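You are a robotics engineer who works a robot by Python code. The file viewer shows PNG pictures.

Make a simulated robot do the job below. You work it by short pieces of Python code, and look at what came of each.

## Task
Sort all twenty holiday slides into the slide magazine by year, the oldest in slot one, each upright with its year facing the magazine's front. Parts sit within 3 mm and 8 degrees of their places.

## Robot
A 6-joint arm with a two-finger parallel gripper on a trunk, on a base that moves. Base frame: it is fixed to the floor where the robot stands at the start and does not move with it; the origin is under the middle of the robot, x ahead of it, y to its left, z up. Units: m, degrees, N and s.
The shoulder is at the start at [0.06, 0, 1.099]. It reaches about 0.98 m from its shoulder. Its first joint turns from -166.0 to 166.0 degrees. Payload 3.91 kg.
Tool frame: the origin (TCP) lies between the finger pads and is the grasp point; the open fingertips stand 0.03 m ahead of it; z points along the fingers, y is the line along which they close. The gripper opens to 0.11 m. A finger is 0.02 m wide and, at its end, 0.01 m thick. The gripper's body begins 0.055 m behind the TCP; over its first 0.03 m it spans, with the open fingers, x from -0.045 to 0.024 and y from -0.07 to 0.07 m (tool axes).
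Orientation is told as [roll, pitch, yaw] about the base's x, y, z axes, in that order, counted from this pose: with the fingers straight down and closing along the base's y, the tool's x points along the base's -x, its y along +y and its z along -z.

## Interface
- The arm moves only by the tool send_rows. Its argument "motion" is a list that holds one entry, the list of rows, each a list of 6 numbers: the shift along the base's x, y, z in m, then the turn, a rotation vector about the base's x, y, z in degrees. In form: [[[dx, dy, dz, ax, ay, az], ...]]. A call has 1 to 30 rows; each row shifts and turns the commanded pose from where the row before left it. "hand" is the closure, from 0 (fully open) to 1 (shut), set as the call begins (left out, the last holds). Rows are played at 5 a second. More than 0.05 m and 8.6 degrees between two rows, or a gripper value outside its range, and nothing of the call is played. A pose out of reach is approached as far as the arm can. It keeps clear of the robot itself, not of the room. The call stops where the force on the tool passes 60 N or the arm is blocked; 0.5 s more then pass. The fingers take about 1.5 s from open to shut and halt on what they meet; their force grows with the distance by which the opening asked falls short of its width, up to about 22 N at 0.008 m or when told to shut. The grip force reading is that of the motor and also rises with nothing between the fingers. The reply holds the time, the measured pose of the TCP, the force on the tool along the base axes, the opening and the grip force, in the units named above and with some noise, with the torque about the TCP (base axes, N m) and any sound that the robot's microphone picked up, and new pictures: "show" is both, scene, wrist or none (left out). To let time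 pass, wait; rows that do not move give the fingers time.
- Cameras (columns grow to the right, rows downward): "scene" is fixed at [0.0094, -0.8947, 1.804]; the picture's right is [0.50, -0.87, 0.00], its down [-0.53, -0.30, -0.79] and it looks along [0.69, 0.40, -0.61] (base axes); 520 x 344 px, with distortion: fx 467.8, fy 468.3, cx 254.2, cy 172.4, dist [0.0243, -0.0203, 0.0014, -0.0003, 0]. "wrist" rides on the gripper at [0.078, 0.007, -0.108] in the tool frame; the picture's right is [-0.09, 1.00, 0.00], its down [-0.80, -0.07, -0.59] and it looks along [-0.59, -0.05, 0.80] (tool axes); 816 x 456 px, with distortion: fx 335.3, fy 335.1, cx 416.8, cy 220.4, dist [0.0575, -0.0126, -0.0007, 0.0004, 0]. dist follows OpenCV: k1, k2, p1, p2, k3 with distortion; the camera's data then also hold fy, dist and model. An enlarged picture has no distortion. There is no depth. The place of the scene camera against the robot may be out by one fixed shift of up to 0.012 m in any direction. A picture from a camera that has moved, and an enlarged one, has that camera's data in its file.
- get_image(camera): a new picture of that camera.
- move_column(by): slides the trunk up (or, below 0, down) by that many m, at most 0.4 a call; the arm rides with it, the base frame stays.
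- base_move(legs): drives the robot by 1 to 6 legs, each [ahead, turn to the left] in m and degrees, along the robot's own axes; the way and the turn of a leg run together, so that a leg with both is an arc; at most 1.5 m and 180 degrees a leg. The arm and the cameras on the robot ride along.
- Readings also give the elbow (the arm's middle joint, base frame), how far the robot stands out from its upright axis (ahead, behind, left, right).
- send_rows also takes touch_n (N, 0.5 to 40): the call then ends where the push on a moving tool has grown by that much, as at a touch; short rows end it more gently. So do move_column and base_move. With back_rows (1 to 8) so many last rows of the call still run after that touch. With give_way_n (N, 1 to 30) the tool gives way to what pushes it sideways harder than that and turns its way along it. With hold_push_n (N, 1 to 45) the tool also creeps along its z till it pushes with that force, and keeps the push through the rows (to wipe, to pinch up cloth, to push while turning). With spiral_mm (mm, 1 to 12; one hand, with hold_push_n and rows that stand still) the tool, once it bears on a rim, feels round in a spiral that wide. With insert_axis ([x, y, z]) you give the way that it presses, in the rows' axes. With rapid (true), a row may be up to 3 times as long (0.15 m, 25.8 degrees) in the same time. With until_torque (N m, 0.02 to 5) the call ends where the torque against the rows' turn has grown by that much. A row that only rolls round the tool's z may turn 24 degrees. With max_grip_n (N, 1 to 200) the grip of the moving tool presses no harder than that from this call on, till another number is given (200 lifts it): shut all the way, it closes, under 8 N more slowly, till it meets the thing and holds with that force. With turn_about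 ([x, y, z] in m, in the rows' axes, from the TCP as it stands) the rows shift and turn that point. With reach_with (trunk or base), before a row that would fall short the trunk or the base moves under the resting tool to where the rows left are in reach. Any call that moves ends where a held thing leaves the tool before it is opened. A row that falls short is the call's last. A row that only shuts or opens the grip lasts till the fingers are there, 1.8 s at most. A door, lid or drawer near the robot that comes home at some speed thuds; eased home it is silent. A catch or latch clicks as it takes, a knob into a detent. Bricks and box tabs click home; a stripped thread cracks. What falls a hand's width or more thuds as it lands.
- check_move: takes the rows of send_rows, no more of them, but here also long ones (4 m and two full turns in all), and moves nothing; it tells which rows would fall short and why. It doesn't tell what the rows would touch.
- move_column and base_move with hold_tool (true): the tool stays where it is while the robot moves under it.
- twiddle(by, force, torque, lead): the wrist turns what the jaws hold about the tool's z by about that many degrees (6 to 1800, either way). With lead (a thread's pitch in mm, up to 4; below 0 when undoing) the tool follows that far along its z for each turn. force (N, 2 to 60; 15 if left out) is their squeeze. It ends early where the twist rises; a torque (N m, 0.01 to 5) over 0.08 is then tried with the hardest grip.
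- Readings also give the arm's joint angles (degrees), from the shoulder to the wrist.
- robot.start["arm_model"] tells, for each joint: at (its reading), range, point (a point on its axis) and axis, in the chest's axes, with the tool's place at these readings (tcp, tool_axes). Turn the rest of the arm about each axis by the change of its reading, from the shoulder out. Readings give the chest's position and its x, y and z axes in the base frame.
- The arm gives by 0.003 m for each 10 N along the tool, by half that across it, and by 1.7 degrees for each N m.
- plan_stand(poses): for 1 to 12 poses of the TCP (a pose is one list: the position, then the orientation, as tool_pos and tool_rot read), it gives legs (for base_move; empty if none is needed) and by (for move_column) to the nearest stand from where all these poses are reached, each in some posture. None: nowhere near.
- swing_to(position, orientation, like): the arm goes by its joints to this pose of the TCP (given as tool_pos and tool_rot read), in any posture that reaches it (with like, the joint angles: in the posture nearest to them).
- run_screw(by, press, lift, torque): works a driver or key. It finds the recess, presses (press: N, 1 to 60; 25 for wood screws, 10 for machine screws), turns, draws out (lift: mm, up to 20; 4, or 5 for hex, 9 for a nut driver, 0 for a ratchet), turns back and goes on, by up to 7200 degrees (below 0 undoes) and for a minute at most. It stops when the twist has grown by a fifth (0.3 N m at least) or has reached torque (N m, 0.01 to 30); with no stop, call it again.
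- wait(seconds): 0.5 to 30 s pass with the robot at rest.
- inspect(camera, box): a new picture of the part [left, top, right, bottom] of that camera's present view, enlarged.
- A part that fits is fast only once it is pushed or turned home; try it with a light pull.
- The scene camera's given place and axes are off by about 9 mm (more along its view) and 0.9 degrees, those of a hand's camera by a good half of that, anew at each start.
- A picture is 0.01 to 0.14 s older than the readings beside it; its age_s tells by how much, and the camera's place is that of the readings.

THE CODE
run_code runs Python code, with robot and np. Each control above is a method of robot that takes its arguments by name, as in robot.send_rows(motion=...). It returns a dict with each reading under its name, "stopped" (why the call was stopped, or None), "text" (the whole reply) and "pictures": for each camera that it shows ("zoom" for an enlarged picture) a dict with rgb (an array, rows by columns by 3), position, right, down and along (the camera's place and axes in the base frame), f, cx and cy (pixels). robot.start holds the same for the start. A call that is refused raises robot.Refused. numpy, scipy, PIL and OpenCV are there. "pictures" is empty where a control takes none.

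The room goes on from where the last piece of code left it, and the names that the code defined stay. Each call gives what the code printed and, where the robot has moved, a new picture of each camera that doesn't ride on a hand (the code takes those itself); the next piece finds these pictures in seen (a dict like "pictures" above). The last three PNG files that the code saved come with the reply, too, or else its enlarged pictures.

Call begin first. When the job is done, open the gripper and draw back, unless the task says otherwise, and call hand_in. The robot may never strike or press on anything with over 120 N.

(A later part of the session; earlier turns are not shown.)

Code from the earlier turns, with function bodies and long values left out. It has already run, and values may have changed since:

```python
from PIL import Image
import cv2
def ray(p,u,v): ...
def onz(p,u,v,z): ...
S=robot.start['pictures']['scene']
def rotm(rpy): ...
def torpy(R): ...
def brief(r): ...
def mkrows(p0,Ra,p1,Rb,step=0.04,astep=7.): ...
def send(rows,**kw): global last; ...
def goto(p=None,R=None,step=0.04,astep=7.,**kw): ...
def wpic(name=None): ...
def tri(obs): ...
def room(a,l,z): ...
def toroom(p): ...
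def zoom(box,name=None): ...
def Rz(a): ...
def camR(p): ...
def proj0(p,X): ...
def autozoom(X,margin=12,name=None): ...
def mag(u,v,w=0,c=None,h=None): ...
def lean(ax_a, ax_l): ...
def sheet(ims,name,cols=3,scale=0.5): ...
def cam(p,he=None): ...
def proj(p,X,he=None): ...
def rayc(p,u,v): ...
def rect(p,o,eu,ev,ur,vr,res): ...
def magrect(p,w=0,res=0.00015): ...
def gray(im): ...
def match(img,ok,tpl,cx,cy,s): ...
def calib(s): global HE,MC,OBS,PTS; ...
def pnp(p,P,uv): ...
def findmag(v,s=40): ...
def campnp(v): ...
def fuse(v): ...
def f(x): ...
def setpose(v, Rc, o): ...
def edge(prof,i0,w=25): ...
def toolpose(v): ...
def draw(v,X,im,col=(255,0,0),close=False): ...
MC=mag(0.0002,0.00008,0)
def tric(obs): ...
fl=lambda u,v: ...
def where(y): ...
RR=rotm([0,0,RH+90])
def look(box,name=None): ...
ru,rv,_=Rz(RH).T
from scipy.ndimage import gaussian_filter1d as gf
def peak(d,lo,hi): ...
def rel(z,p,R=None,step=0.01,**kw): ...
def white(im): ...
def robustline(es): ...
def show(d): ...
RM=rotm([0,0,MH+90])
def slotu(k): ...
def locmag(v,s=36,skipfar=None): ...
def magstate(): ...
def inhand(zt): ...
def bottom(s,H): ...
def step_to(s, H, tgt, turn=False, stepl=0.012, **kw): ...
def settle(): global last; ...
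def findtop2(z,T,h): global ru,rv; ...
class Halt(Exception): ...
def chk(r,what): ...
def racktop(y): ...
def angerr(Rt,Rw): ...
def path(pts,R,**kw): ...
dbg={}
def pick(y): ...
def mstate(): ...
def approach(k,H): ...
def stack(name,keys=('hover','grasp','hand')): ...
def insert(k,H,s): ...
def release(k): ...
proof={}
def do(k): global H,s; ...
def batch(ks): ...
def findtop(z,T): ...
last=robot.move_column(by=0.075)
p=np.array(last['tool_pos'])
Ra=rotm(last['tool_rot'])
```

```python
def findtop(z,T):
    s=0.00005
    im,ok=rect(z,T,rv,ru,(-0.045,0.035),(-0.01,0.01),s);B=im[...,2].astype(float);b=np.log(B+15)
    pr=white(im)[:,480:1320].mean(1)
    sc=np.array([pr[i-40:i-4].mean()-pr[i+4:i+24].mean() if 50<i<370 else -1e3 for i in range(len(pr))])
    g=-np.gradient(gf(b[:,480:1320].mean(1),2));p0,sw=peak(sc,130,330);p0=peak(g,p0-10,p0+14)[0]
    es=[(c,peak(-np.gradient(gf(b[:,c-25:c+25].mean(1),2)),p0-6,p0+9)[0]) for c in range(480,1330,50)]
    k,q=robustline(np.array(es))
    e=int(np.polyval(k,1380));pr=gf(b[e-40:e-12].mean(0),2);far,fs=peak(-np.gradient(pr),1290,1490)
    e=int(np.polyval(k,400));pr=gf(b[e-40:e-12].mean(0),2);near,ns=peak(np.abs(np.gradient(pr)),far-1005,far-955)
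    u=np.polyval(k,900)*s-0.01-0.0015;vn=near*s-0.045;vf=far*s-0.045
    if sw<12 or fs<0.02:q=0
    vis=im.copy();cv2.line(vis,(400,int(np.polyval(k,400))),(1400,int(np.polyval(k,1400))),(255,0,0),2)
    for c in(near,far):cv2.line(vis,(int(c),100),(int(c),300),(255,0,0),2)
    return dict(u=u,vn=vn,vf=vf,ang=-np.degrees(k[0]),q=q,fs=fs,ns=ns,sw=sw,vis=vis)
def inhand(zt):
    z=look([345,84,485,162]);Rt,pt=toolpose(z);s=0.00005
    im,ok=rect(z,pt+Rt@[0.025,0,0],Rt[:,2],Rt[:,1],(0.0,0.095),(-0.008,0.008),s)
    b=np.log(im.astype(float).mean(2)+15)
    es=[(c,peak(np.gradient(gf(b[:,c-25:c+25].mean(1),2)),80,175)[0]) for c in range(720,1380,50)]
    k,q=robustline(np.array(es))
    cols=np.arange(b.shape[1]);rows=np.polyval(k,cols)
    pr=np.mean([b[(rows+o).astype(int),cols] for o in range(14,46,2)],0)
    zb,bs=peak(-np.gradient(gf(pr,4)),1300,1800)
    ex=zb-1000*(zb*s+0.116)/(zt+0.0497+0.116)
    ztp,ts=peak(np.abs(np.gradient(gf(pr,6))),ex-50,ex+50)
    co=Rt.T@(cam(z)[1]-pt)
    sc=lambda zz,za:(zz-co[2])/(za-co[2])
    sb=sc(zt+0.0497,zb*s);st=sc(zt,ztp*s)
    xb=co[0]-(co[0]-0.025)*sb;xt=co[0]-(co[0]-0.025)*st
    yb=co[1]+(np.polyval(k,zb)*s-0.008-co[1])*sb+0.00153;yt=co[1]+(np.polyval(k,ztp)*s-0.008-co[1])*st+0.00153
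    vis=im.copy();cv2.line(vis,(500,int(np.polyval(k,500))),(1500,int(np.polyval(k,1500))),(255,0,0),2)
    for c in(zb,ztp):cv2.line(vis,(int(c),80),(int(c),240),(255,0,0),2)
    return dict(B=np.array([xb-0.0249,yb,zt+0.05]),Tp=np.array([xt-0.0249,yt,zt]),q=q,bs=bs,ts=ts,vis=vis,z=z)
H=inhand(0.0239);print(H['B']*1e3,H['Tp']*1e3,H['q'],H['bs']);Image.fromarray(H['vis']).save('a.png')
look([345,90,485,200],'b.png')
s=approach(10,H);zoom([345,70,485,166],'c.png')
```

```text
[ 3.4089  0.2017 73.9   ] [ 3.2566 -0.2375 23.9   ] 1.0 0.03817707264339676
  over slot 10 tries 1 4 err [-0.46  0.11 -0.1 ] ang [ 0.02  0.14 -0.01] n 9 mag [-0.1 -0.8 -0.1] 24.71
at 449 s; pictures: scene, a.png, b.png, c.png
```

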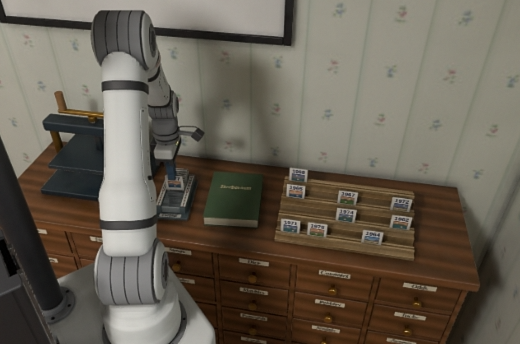

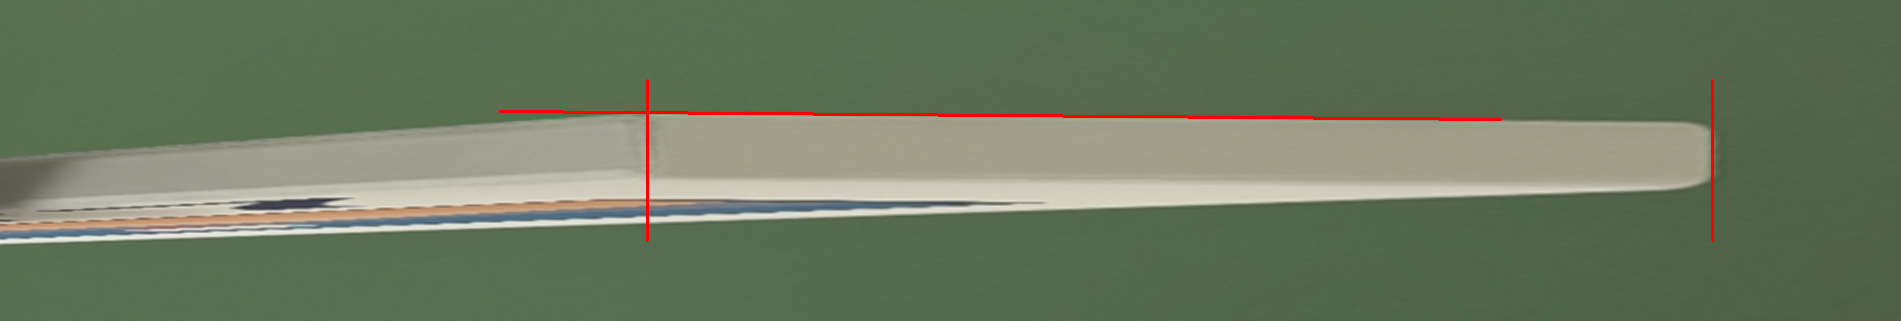

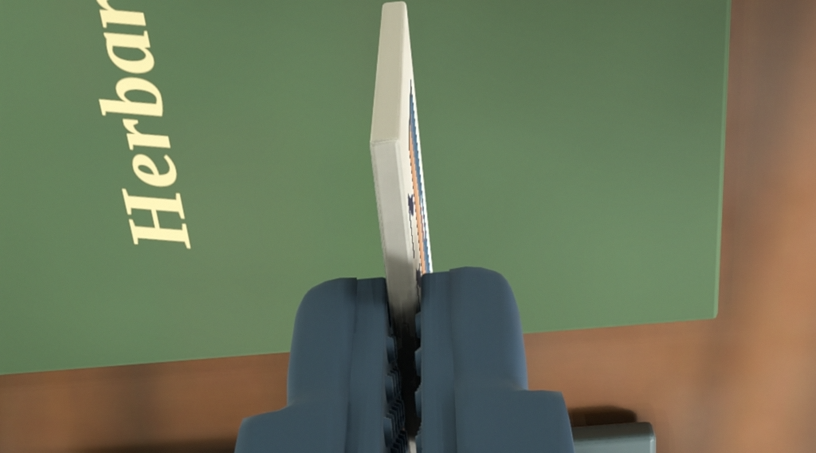

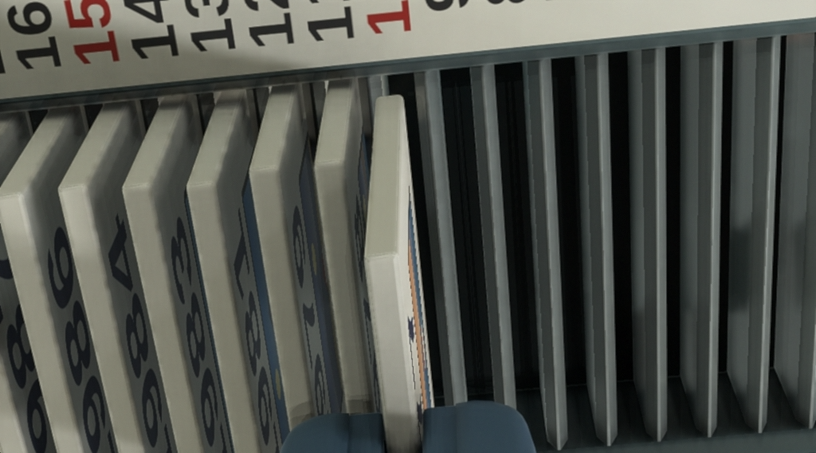

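```python
s=insert(10,H,s);s=release(10)
proof[10]=robot.inspect(camera='scene',box=[140,155,220,225])['pictures']['zoom']['rgb']
Image.fromarray(dbg['seat']).save('c.png')
batch([9,8])
```

```text
insert [ -0.26   0.14 -14.89]  F [-0.2, -0.1, 0.5] mag [ 0.4  0.9 -0.5] 24.75
  released; near corner v -24.9 mag [0.2 0.5 0. ] 24.79
1975 grasp tries 3 u 0.12 v 0.51 zt 23.3/23.3 ang -0.06 [ 0.08 -0.13  0.22]
  in hand bottom [-0.17 -0.25 73.31] top [-0.05 -0.02 23.31] q 1.00 gap 0.0024
  over slot 9 tries 0 3 err [ 0.16 -0.05  0.26] ang [-0.14  0.14  0.12] n 9 mag [ 0.6  0.  -0.7] 24.73
  insert [ 0.23  0.09 -5.51] touch F [1.4, -2.8, 0.5] mag [-0.3  0.5 -0.2] 24.63
  insert [ -0.39   0.05 -14.37]  F [0.5, -0.2, -0.4] mag [ 0.3 -0.2 -0.1] 24.75
  released; near corner v -25.5 mag [-0.5  0.4  0.3] 24.75
1974 grasp tries 2 u 0.06 v 1.23 zt 24.2/22.8 ang 0.99 [0.02 0.09 0.23]
  in hand bottom [ 0.14 -0.04 73.63] top [ 0.35 -0.06 23.63] q 1.00 gap 0.0023
  over slot 8 tries 0 1 err [-0.16  0.27  1.4 ] ang [-0.12 -0.06 -0.03] n 8 mag [-0.5 -0.5 -0.1] 24.73
  insert [ -0.96   0.23 -12.69]  F [-0.1, -0.7, 0.1] mag [-0.7  0.1 -1.1] 24.66
  released; near corner v -24.3 mag [ 0.4 -0.3  0.3] 24.73
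at 510 s; pictures: scene, c.png, a.png, b.png
```

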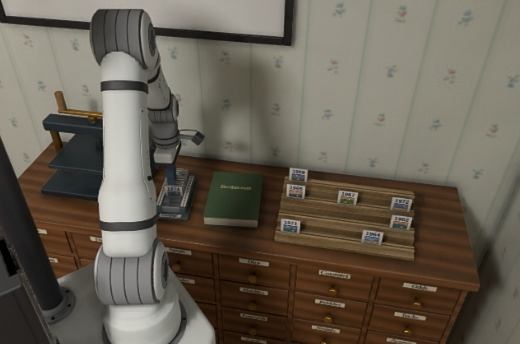

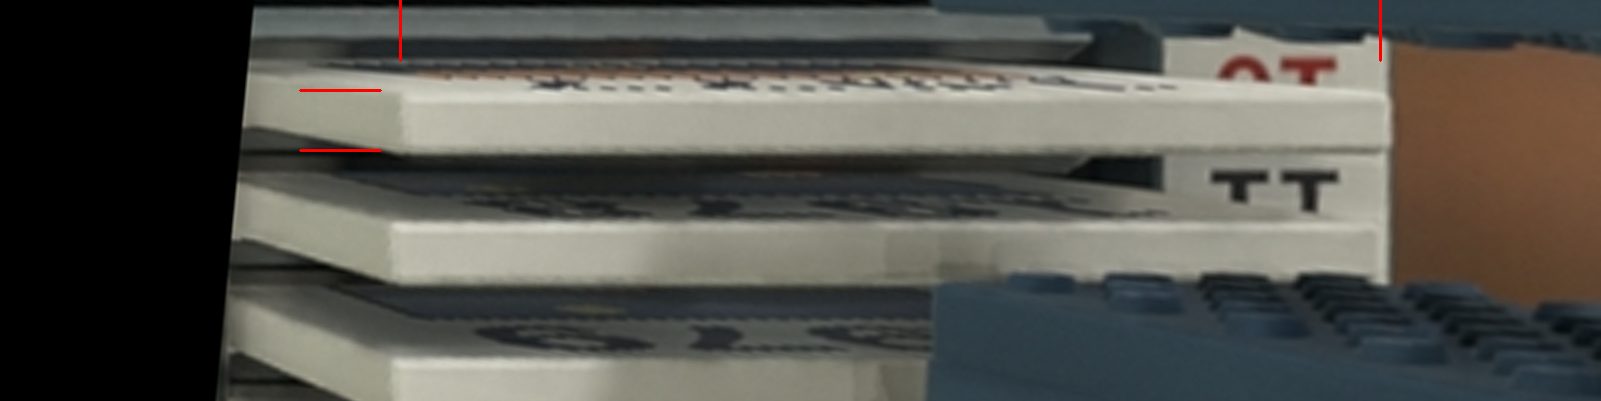

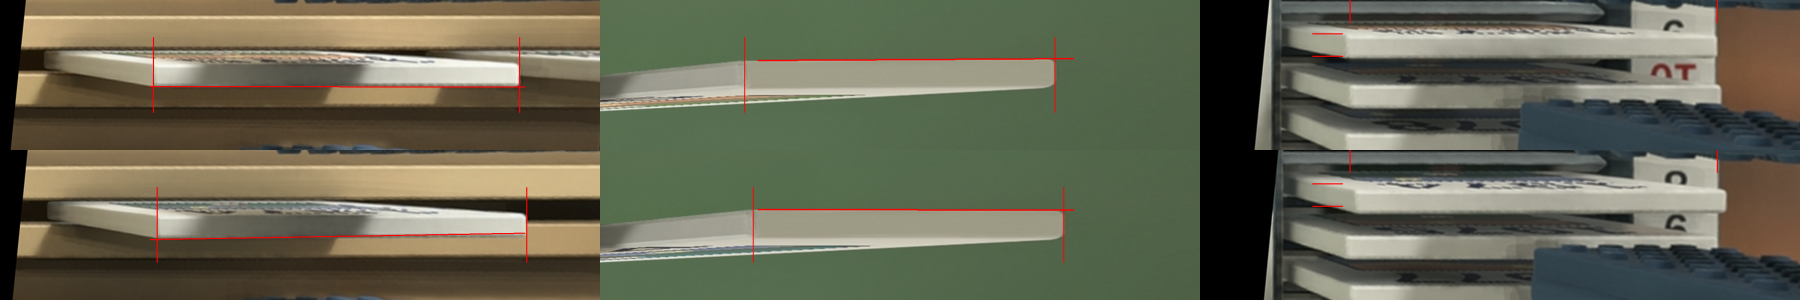

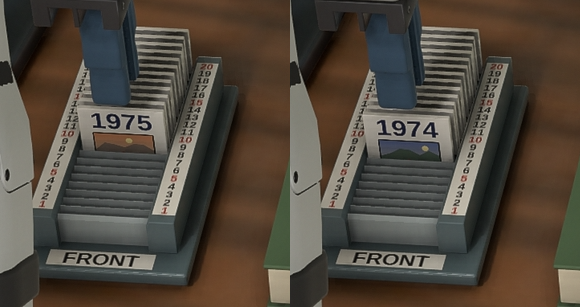

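```python
batch([7,6,5])
```

```text
1972 grasp tries 5 u -0.88 v -0.53 zt 24.3/23.1 ang 0.65 [ 0.18 -0.13  0.1 ]
  in hand bottom [ 1.18 -0.02 73.84] top [ 0.85 -0.12 23.84] q 1.00 gap 0.0025
  over slot 7 tries 2 6 err [-0.21  0.04  0.14] ang [-0.16 -0.07  0.01] n 8 mag [-0.1 -0.   0.4] 24.71
  insert [-0.21  0.44 -3.31] touch F [-0.5, -1.2, 0.1] mag [-0.8 -0.  -0. ] 24.76
  insert [ -0.37  -0.73 -14.09]  F [-0.1, -0.6, 0.4] mag [ 0.1  0.3 -0.1] 24.71
  released; near corner v -24.4 mag [ 0.1 -0.5 -0.2] 24.77
1971 grasp tries 1 u 0.35 v 0.77 zt 23.4/23.5 ang -0.05 [-0.07  0.05 -0.25]
  in hand bottom [-0.97  0.12 73.44] top [-0.94 -0.07 23.44] q 1.00 gap 0.0023
  over slot 6 tries 1 2 err [ 0.48 -0.56  0.26] ang [ 0.13 -0.13  0.11] n 7 mag [-0.7  0.4  0.1] 24.71
  insert [  1.77  -1.01 -13.66]  F [-0.9, 0.0, 0.2] mag [ 0.   0.2 -0.3] 24.76
  released; near corner v -25.2 mag [-0.2  0.6  0.3] 24.74
1968 grasp tries 5 u -0.58 v 1.46 zt 26.9/23.6 ang -0.18 [-0.24 -0.11 -0.12]
HALT at slot 5 bad grasp pose
at 590 s; pictures: scene, c.png, a.png, b.png
```

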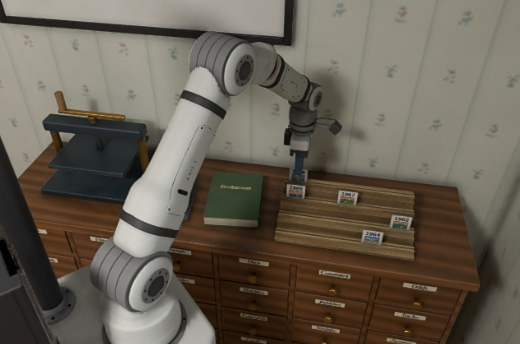

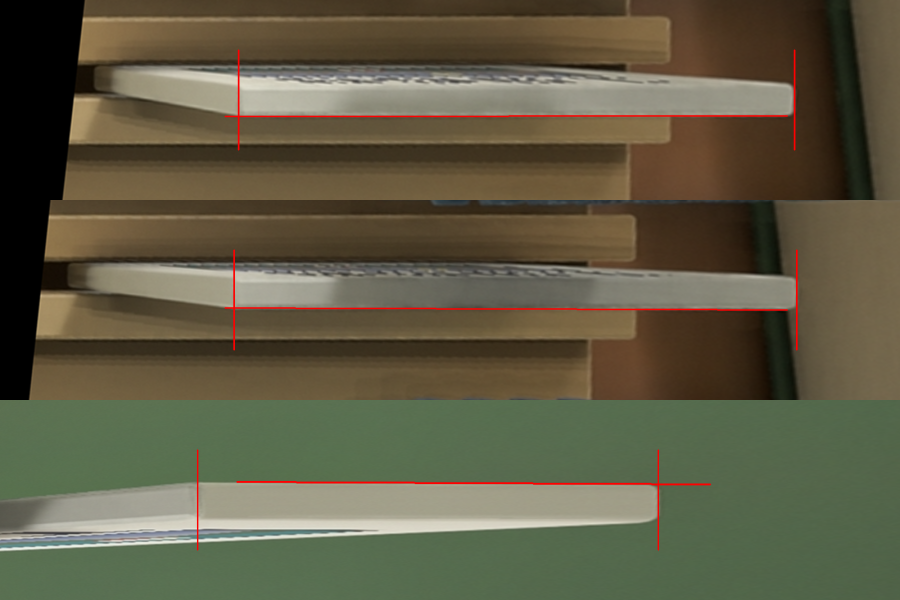

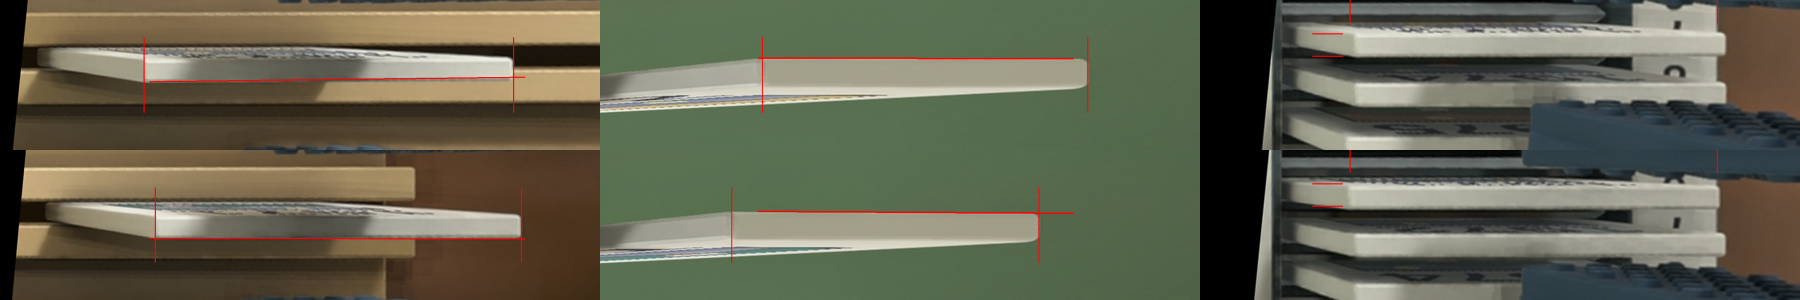

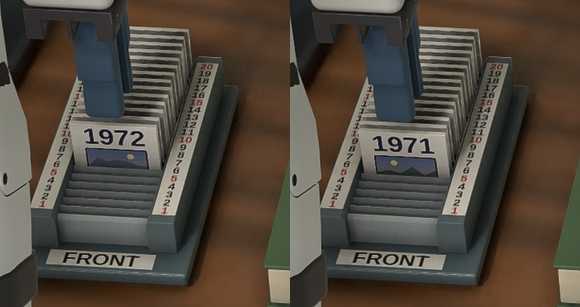

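```python
def racktop(y):
    i,j=where(y);return room(0.5781+0.050*i-0.00055*j,-0.8047-0.0693*j,0.9812+0.0175*i)
batch([5,4])
```

```text
1968 grasp tries 2 u 0.08 v -0.16 zt 23.6/23.0 ang -0.13 [-0.34 -0.06  0.13]
  in hand bottom [ 0.6   0.02 73.39] top [ 0.37 -0.06 23.39] q 1.00 gap 0.0026
  over slot 5 tries 0 3 err [ 0.15 -0.27  0.31] ang [ 0.03 -0.03  0.03] n 7 mag [-0.2  0.2 -0.4] 24.73
  insert [ 0.35  0.06 -2.29] touch F [0.1, -0.5, -0.4] mag [0.3 0.5 0.9] 24.73
  insert [ -0.3    0.01 -13.82]  F [0.3, -0.5, 0.1] mag [0.2 0.1 0.1] 24.73
  released; near corner v -24.3 mag [ 0.8 -0.5 -0.5] 24.77
1967 grasp tries 2 u -0.21 v -0.46 zt 23.7/22.6 ang 1.03 [ 0.12 -0.06 -0.1 ]
  in hand bottom [ 0.44 -0.33 73.26] top [ 0.54 -0.04 23.26] q 1.00 gap 0.0022
  over slot 4 tries 1 5 err [ 0.47 -0.05  0.84] ang [-0.2  -0.17 -0.1 ] n 7 mag [-0.4  0.6  0.1] 24.77
  insert [-1.48  0.24 -5.9 ] touch F [0.6, 0.1, 1.0] mag [-0.4 -0.4 -0.4] 24.72
  insert [  0.38   0.25 -13.78]  F [-0.3, -0.2, 0.0] mag [ 0.5 -0.3  0.3] 24.74
  released; near corner v -24.5 mag [-0.4 -0.2 -1. ] 24.65
at 650 s; pictures: scene, a.png, b.png
```

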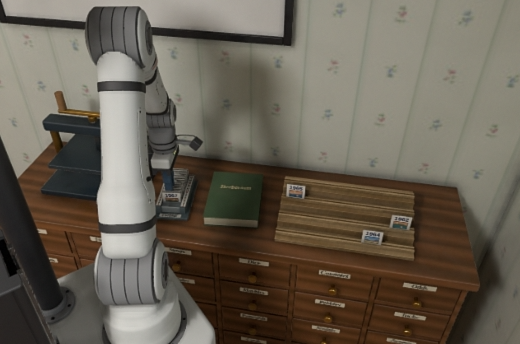

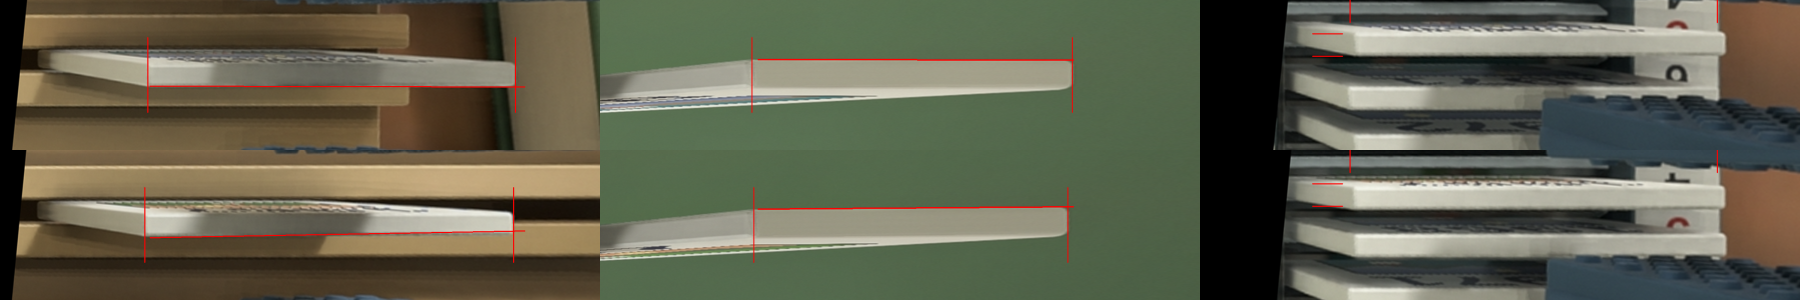

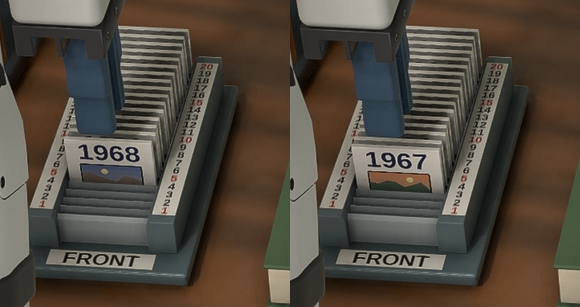

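```python
batch([3,2,1])
```

```text
1965 grasp tries 1 u -0.59 v 0.18 zt 24.1/23.0 ang -0.10 [-0.15 -0.05  0.15]
  in hand bottom [ 0.38  0.39 73.65] top [ 0.28 -0.07 23.65] q 1.00 gap 0.0026
  over slot 3 tries 1 1 err [-0.41  0.12 -0.52] ang [-0.27 -0.03 -0.01] n 6 mag [-0.5  0.7  0.4] 24.68
  insert [  0.07  -1.01 -16.13]  F [-0.2, -0.1, 1.2] mag [ 0.  -0.4  0.4] 24.74
  released; near corner v -24.4 mag [-0.   0.3 -0.5] 24.76
1964 grasp tries 3 u 0.35 v -0.16 zt 22.7/23.2 ang 0.81 [-0.05  0.11 -0.01]
  in hand bottom [ 0.82 -0.12 72.89] top [ 0.61 -0.   22.89] q 1.00 gap 0.0025
  over slot 2 tries 1 1 err [-0.16 -0.32 -1.45] ang [ 0.11 -0.15  0.18] n 7 mag [ 0.   0.1 -0.4] 24.69
  insert [ 0.85 -0.35 -1.7 ] touch F [-0.2, 0.4, -0.2] mag [-0.   0.7  0.2] 24.65
  insert [ -0.57  -0.13 -13.99]  F [-0.3, -1.0, 0.0] mag [ 0.8 -0.1 -0.3] 24.7
  released; near corner v -25.6 mag [-0.8 -0.   0.2] 24.67
1962 grasp tries 2 u 0.47 v 0.03 zt 24.2/24.0 ang 0.83 [-0.06  0.11  0.  ]
  in hand bottom [-0.04 -0.15 74.09] top [-0.05 -0.05 24.09] q 1.00 gap 0.0023
  over slot 1 tries 1 2 err [-0.42 -0.07 -0.85] ang [ 0.24 -0.07  0.1 ] n 6 mag [-0.3 -0.   0. ] 24.74
  insert [-0.13  0.84 -1.46] touch F [0.3, -1.4, 0.3] mag [0.6 0.4 0.2] 24.62
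  insert [ 0.45  0.77 -1.98] touch F [0.6, -0.1, 0.9] mag [-0.2  0.2 -0.5] 24.77
  insert [-0.31  0.34 -2.04] touch F [0.6, 0.5, -0.4] mag [-1.  -0.1  0.5] 24.68
  insert [ -0.2    0.31 -14.37]  F [-0.3, -0.8, -0.3] mag [-0.2 -0.3  0.3] 24.79
  released; near corner v -24.6 mag [ 0.1 -0.7 -0.3] 24.7
at 741 s; pictures: scene, a.png, b.png
```

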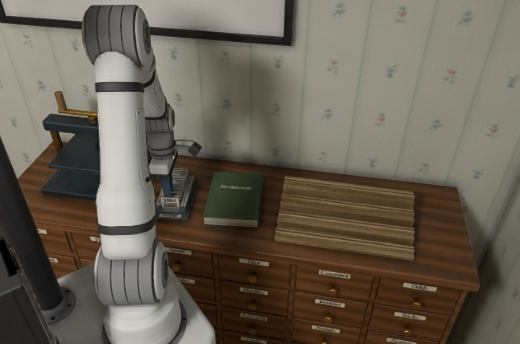

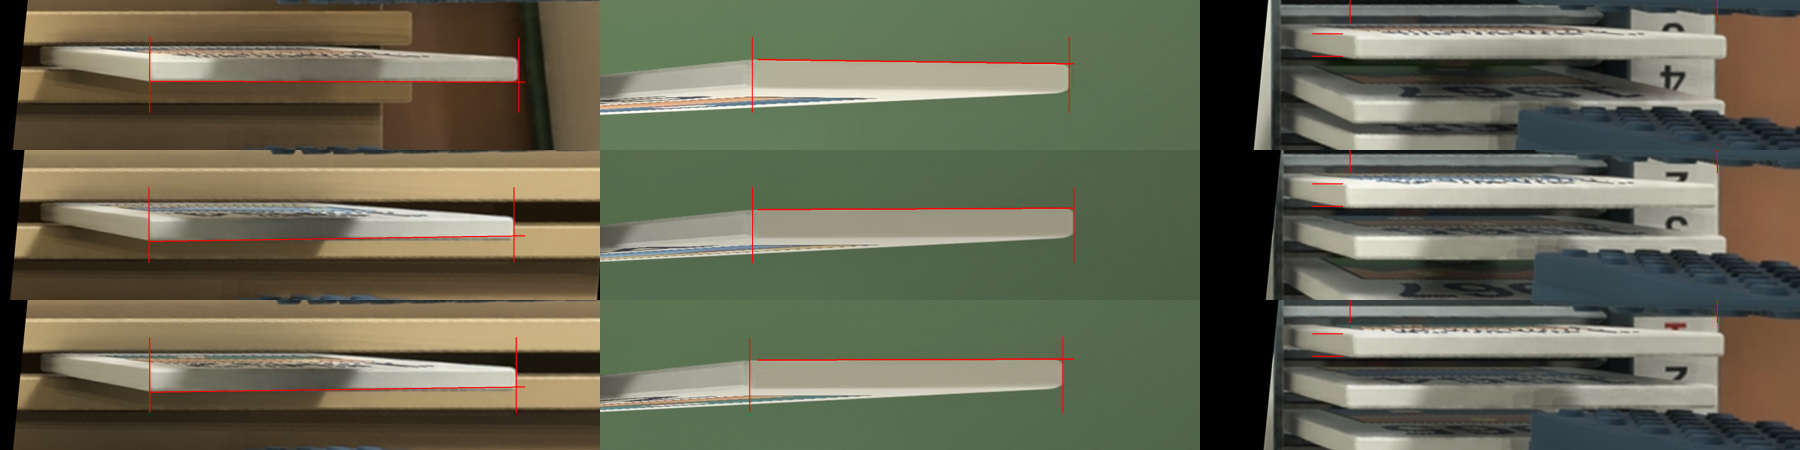

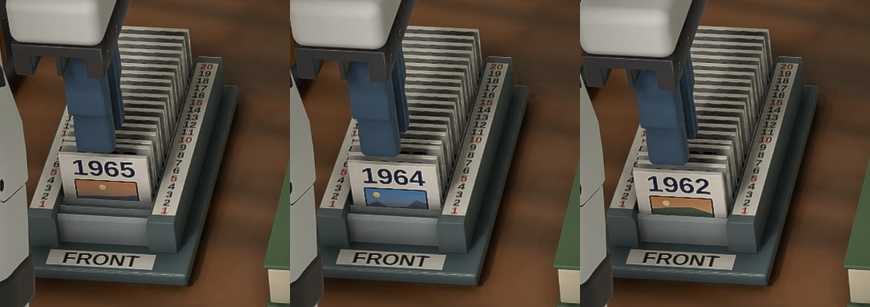

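```python
chk(send([[0,0,0.02,0,0,0]]*3),'up')
r=goto(mag(0,-0.012,0.135),RM,hand=0.0);last=robot.wait(seconds=1.5)
big=np.array([mag(u,v,w) for u in(-0.075,0.075) for v in(-0.043,0.043) for w in(0,0.027)])
za=fuse(autozoom(big,margin=4));ca,ha,n_,e_=locmag(za);print(n_,e_,(ca-MC)*1e3,ha)
im,ok=rect(za,ca+[0,0,0.0268],Rz(ha)[:,0],-Rz(ha)[:,1],(-0.08,0.08),(-0.045,0.045),0.0001)
vis=im.copy()
for k in range(1,21):
    x=int(round((slotu(k)+0.08)/0.0001));cv2.line(vis,(x,150),(x,260),(255,0,0),1);cv2.line(vis,(x,640),(x,750),(255,0,0),1)
Image.fromarray(vis).save('a.png')
R=lean(0,35)@RM
r=goto(mag(0,0,0.02)-R[:,2]*0.12+[0,0,0.02],R);settle();brief(last)
zb=fuse(autozoom(big,margin=4,name='b.png'));cb,hb,n_,e_=locmag(zb);print(n_,e_,(cb-MC)*1e3,hb)
im,ok=rect(zb,cb+Rz(hb)@[0,-0.025,0],Rz(hb)[:,0],np.array([0,0,-1.]),(-0.08,0.08),(-0.04,0.01),0.0001)
vis=im.copy();cv2.line(vis,(0,132),(1600,132),(255,0,0),1)
for k in range(1,21):
    x=int(round((slotu(k)+0.08)/0.0001));cv2.line(vis,(x,140),(x,400),(255,0,0),1)
Image.fromarray(vis).save('c.png')
```

```text
5 0.004519325638695187 [1.4896 0.0505 0.5106] 24.7072269080919
t 746.6 pos [0.7988, -0.2858, 1.0918] rot [-4.4, -34.4, 116.2] F [-0.5, -0.6, 1.4] gap 0.1099 grip 0.1 stop None
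5 0.007752010797214579 [ 0.0028 -0.2356  0.5172] 24.573178912482966
at 747 s; pictures: scene, a.png, b.png, c.png
```

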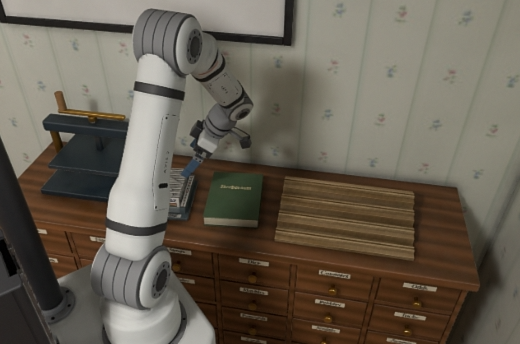

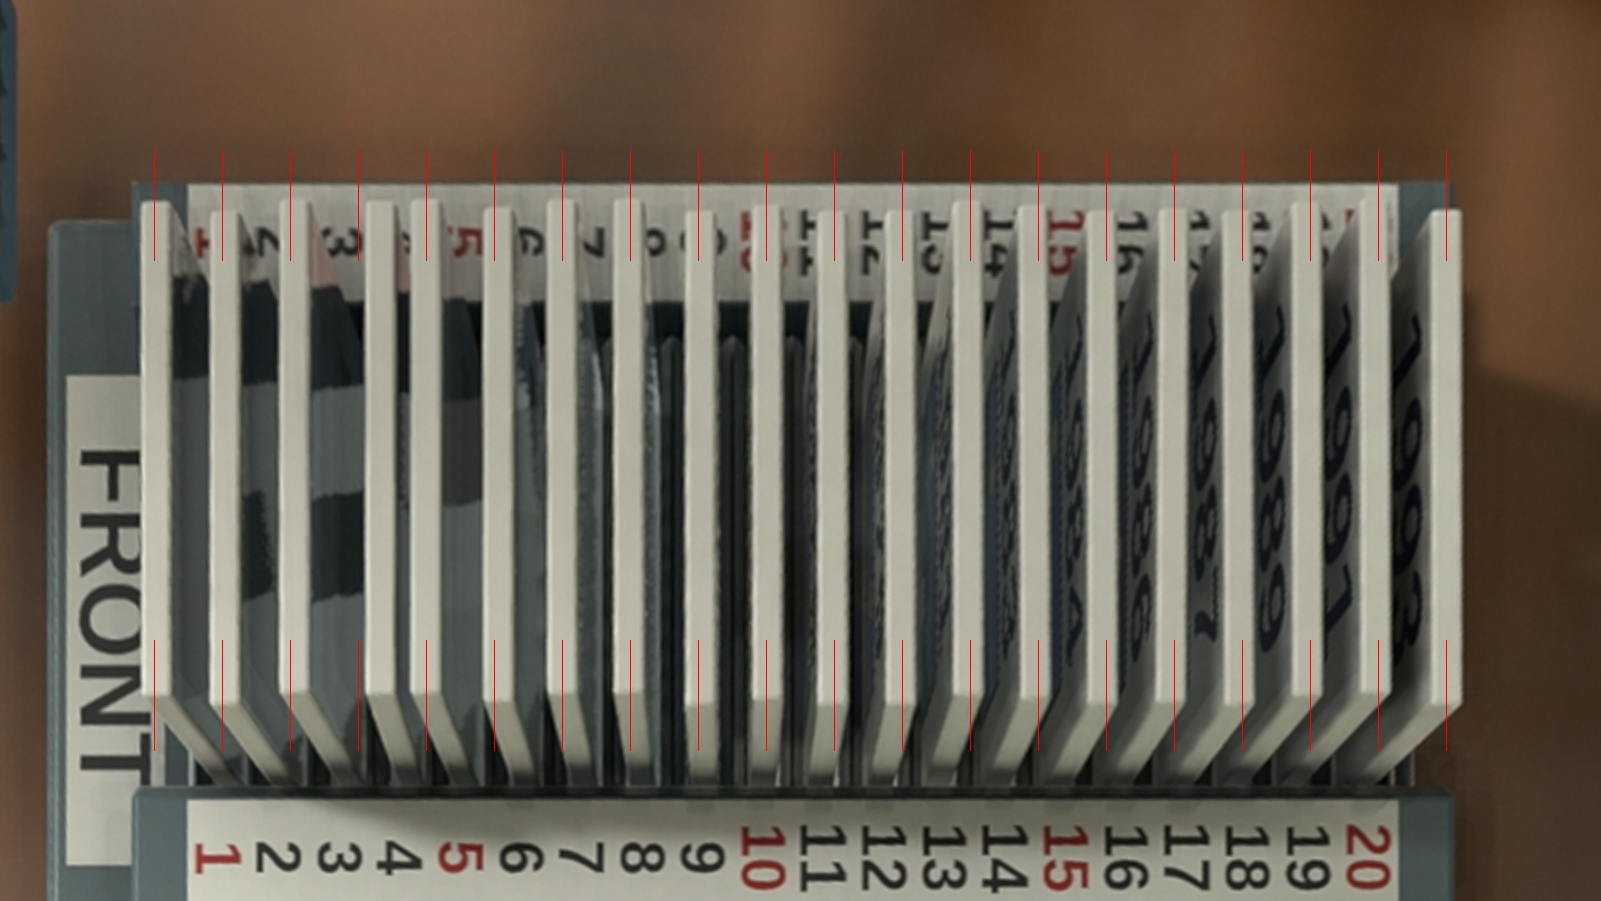

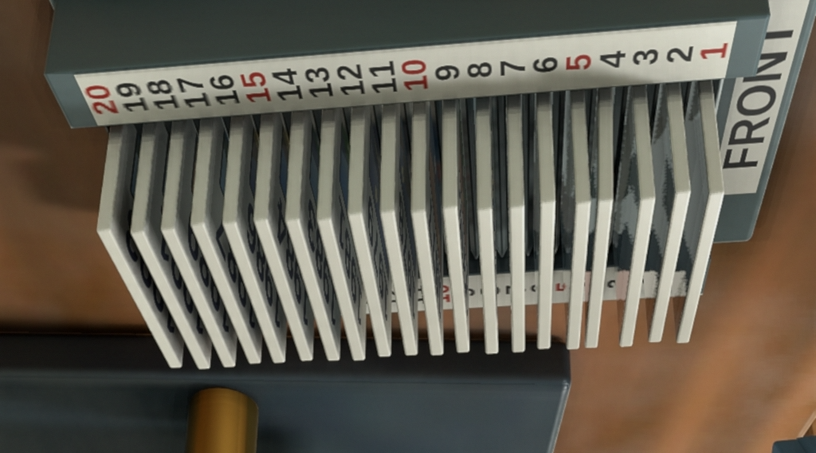

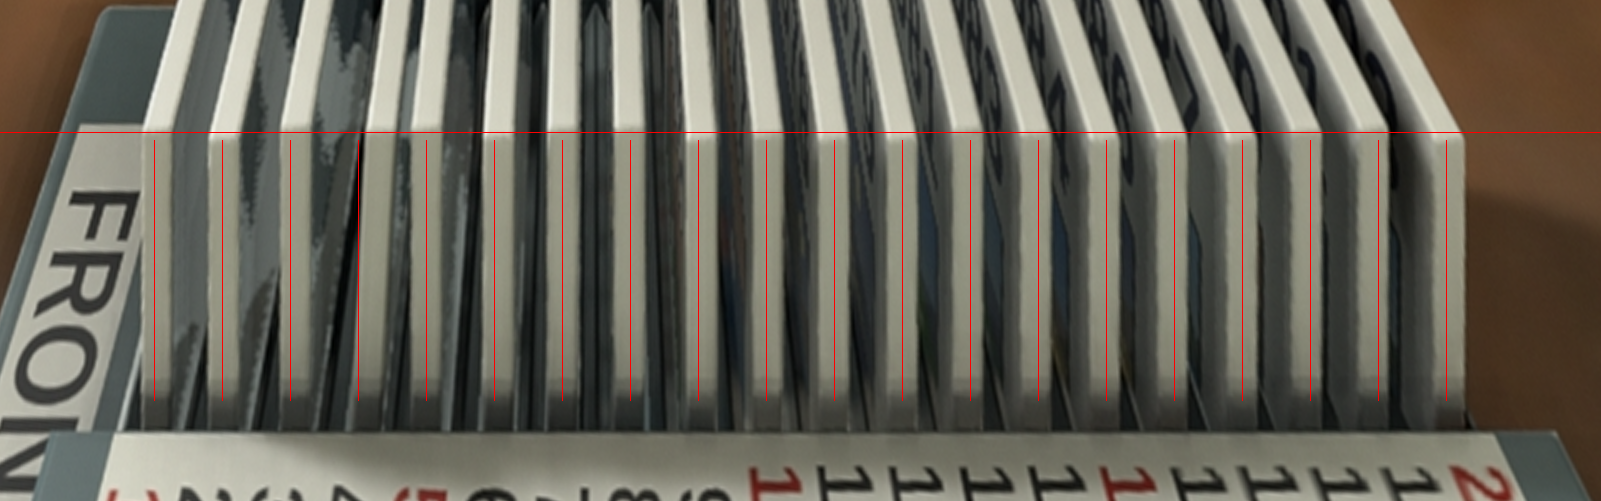

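```python
r=goto(np.array(last['tool_pos'])+room(-0.02,-0.04,0.13));chk(r,'up')
r=goto(room(0.44,-0.88,1.30),rotm([0,0,20]));chk(r,'back');last=robot.wait(seconds=2);brief(last)
E=robot.get_image(camera='scene')['pictures']['scene']
Image.fromarray(cv2.resize(np.vstack([S['rgb'][80:290],E['rgb'][80:290]]),None,fx=2.5,fy=2.5,interpolation=cv2.INTER_CUBIC)).save('a.png')
ks=sorted(proof);print(ks)
ims=[proof[k][40:300,130:380] for k in ks]
while len(ims)%6:ims.append(ims[0]*0)
Image.fromarray(np.vstack([np.hstack(ims[i:i+6]) for i in range(0,len(ims),6)])).save('b.png')
print(last['text'])
```

```text
t 753.1 pos [0.6984, -0.6934, 1.3024] rot [0.0, -0.4, 20.1] F [0.5, 0.1, 0.0] gap 0.1099 grip 0.1 stop None
[1, 2, 3, 4, 5, 6, 7, 8, 9, 10, 11, 12, 13, 14, 15, 16, 17, 18]
time_s: 753.1
tool_pos: [0.6984, -0.6934, 1.3024]
tool_rot: [0.0, -0.4, 20.1]
ft_force: [0.5, 0.1, 0.0]
mean force: [0.39, -0.07, 0.08]
wrist_torque: [0.01, -0.02, 0.02]
finger_gap: 0.1099
grip_force: 0.1
joint angles: [9.1, 0.1, 0.0, 106.0, 0.4, 73.7, -54.8]
elbow: [0.3956, -0.4885, 1.575]
trunk travel left (down, up): [-0.598, 0.012]
robot x, y, heading: [0.3096, -0.4377, -25.6]
stands out: [0.518, 0.26, 0.263, 0.263]
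chest position: [0.3093, -0.4377, 1.1718]
chest axes: [[0.9023, -0.4311, -0.0001], [0.4311, 0.9023, 0.0], [0.0001, 0.0, 1.0]]
stops so far: 1
at 753 s; pictures: scene, a.png, b.png
```

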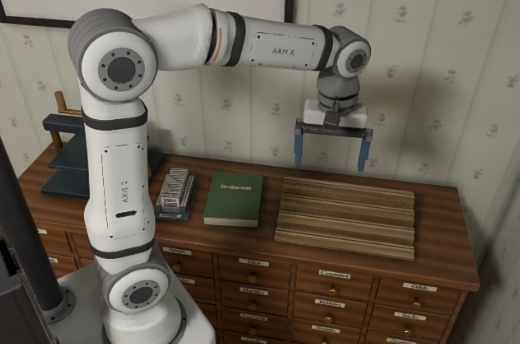

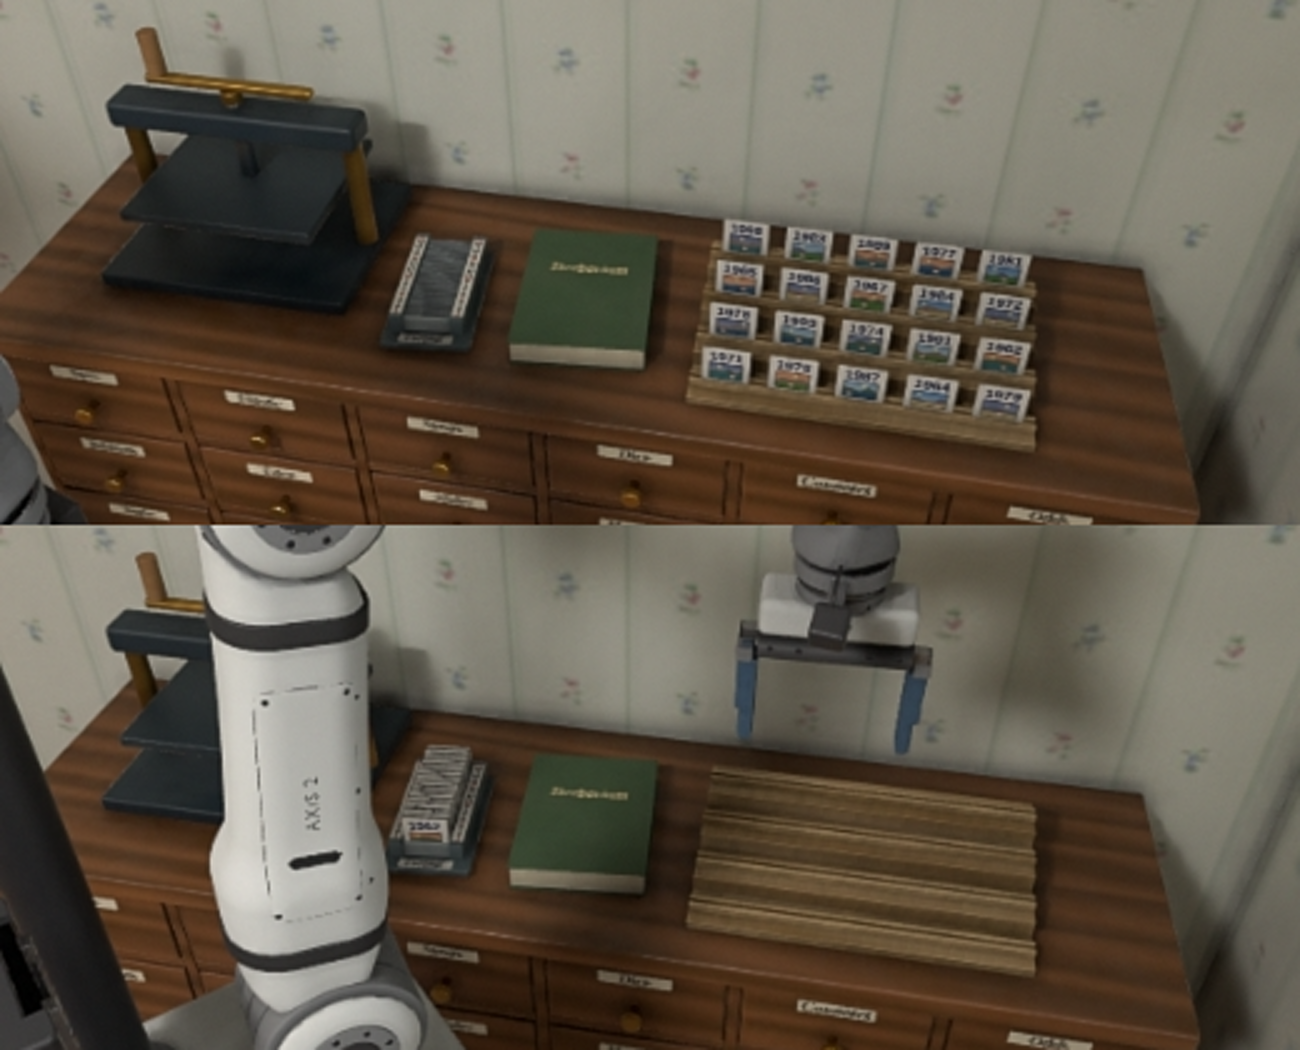

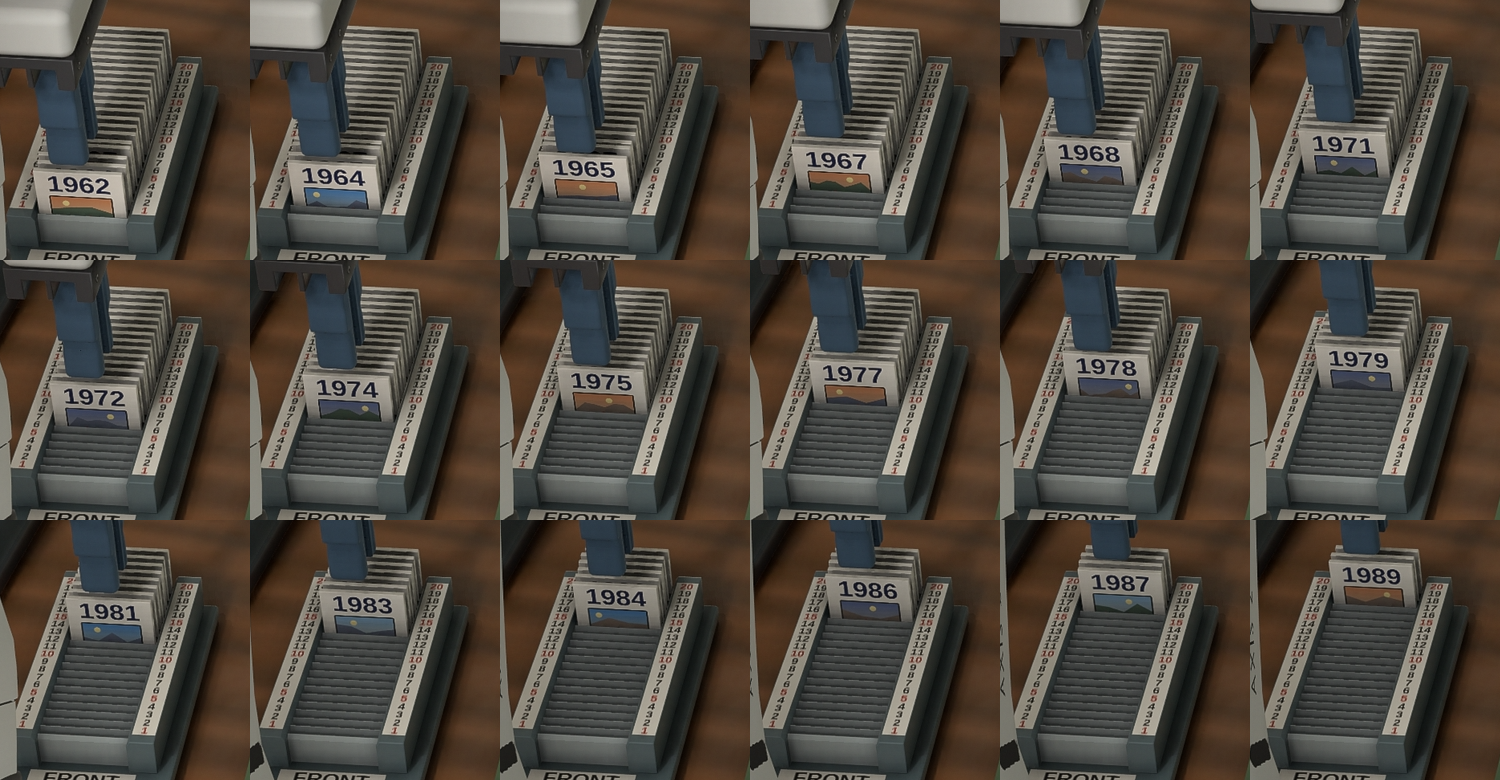

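Request:
hand_in()

```text
Handed in.
```

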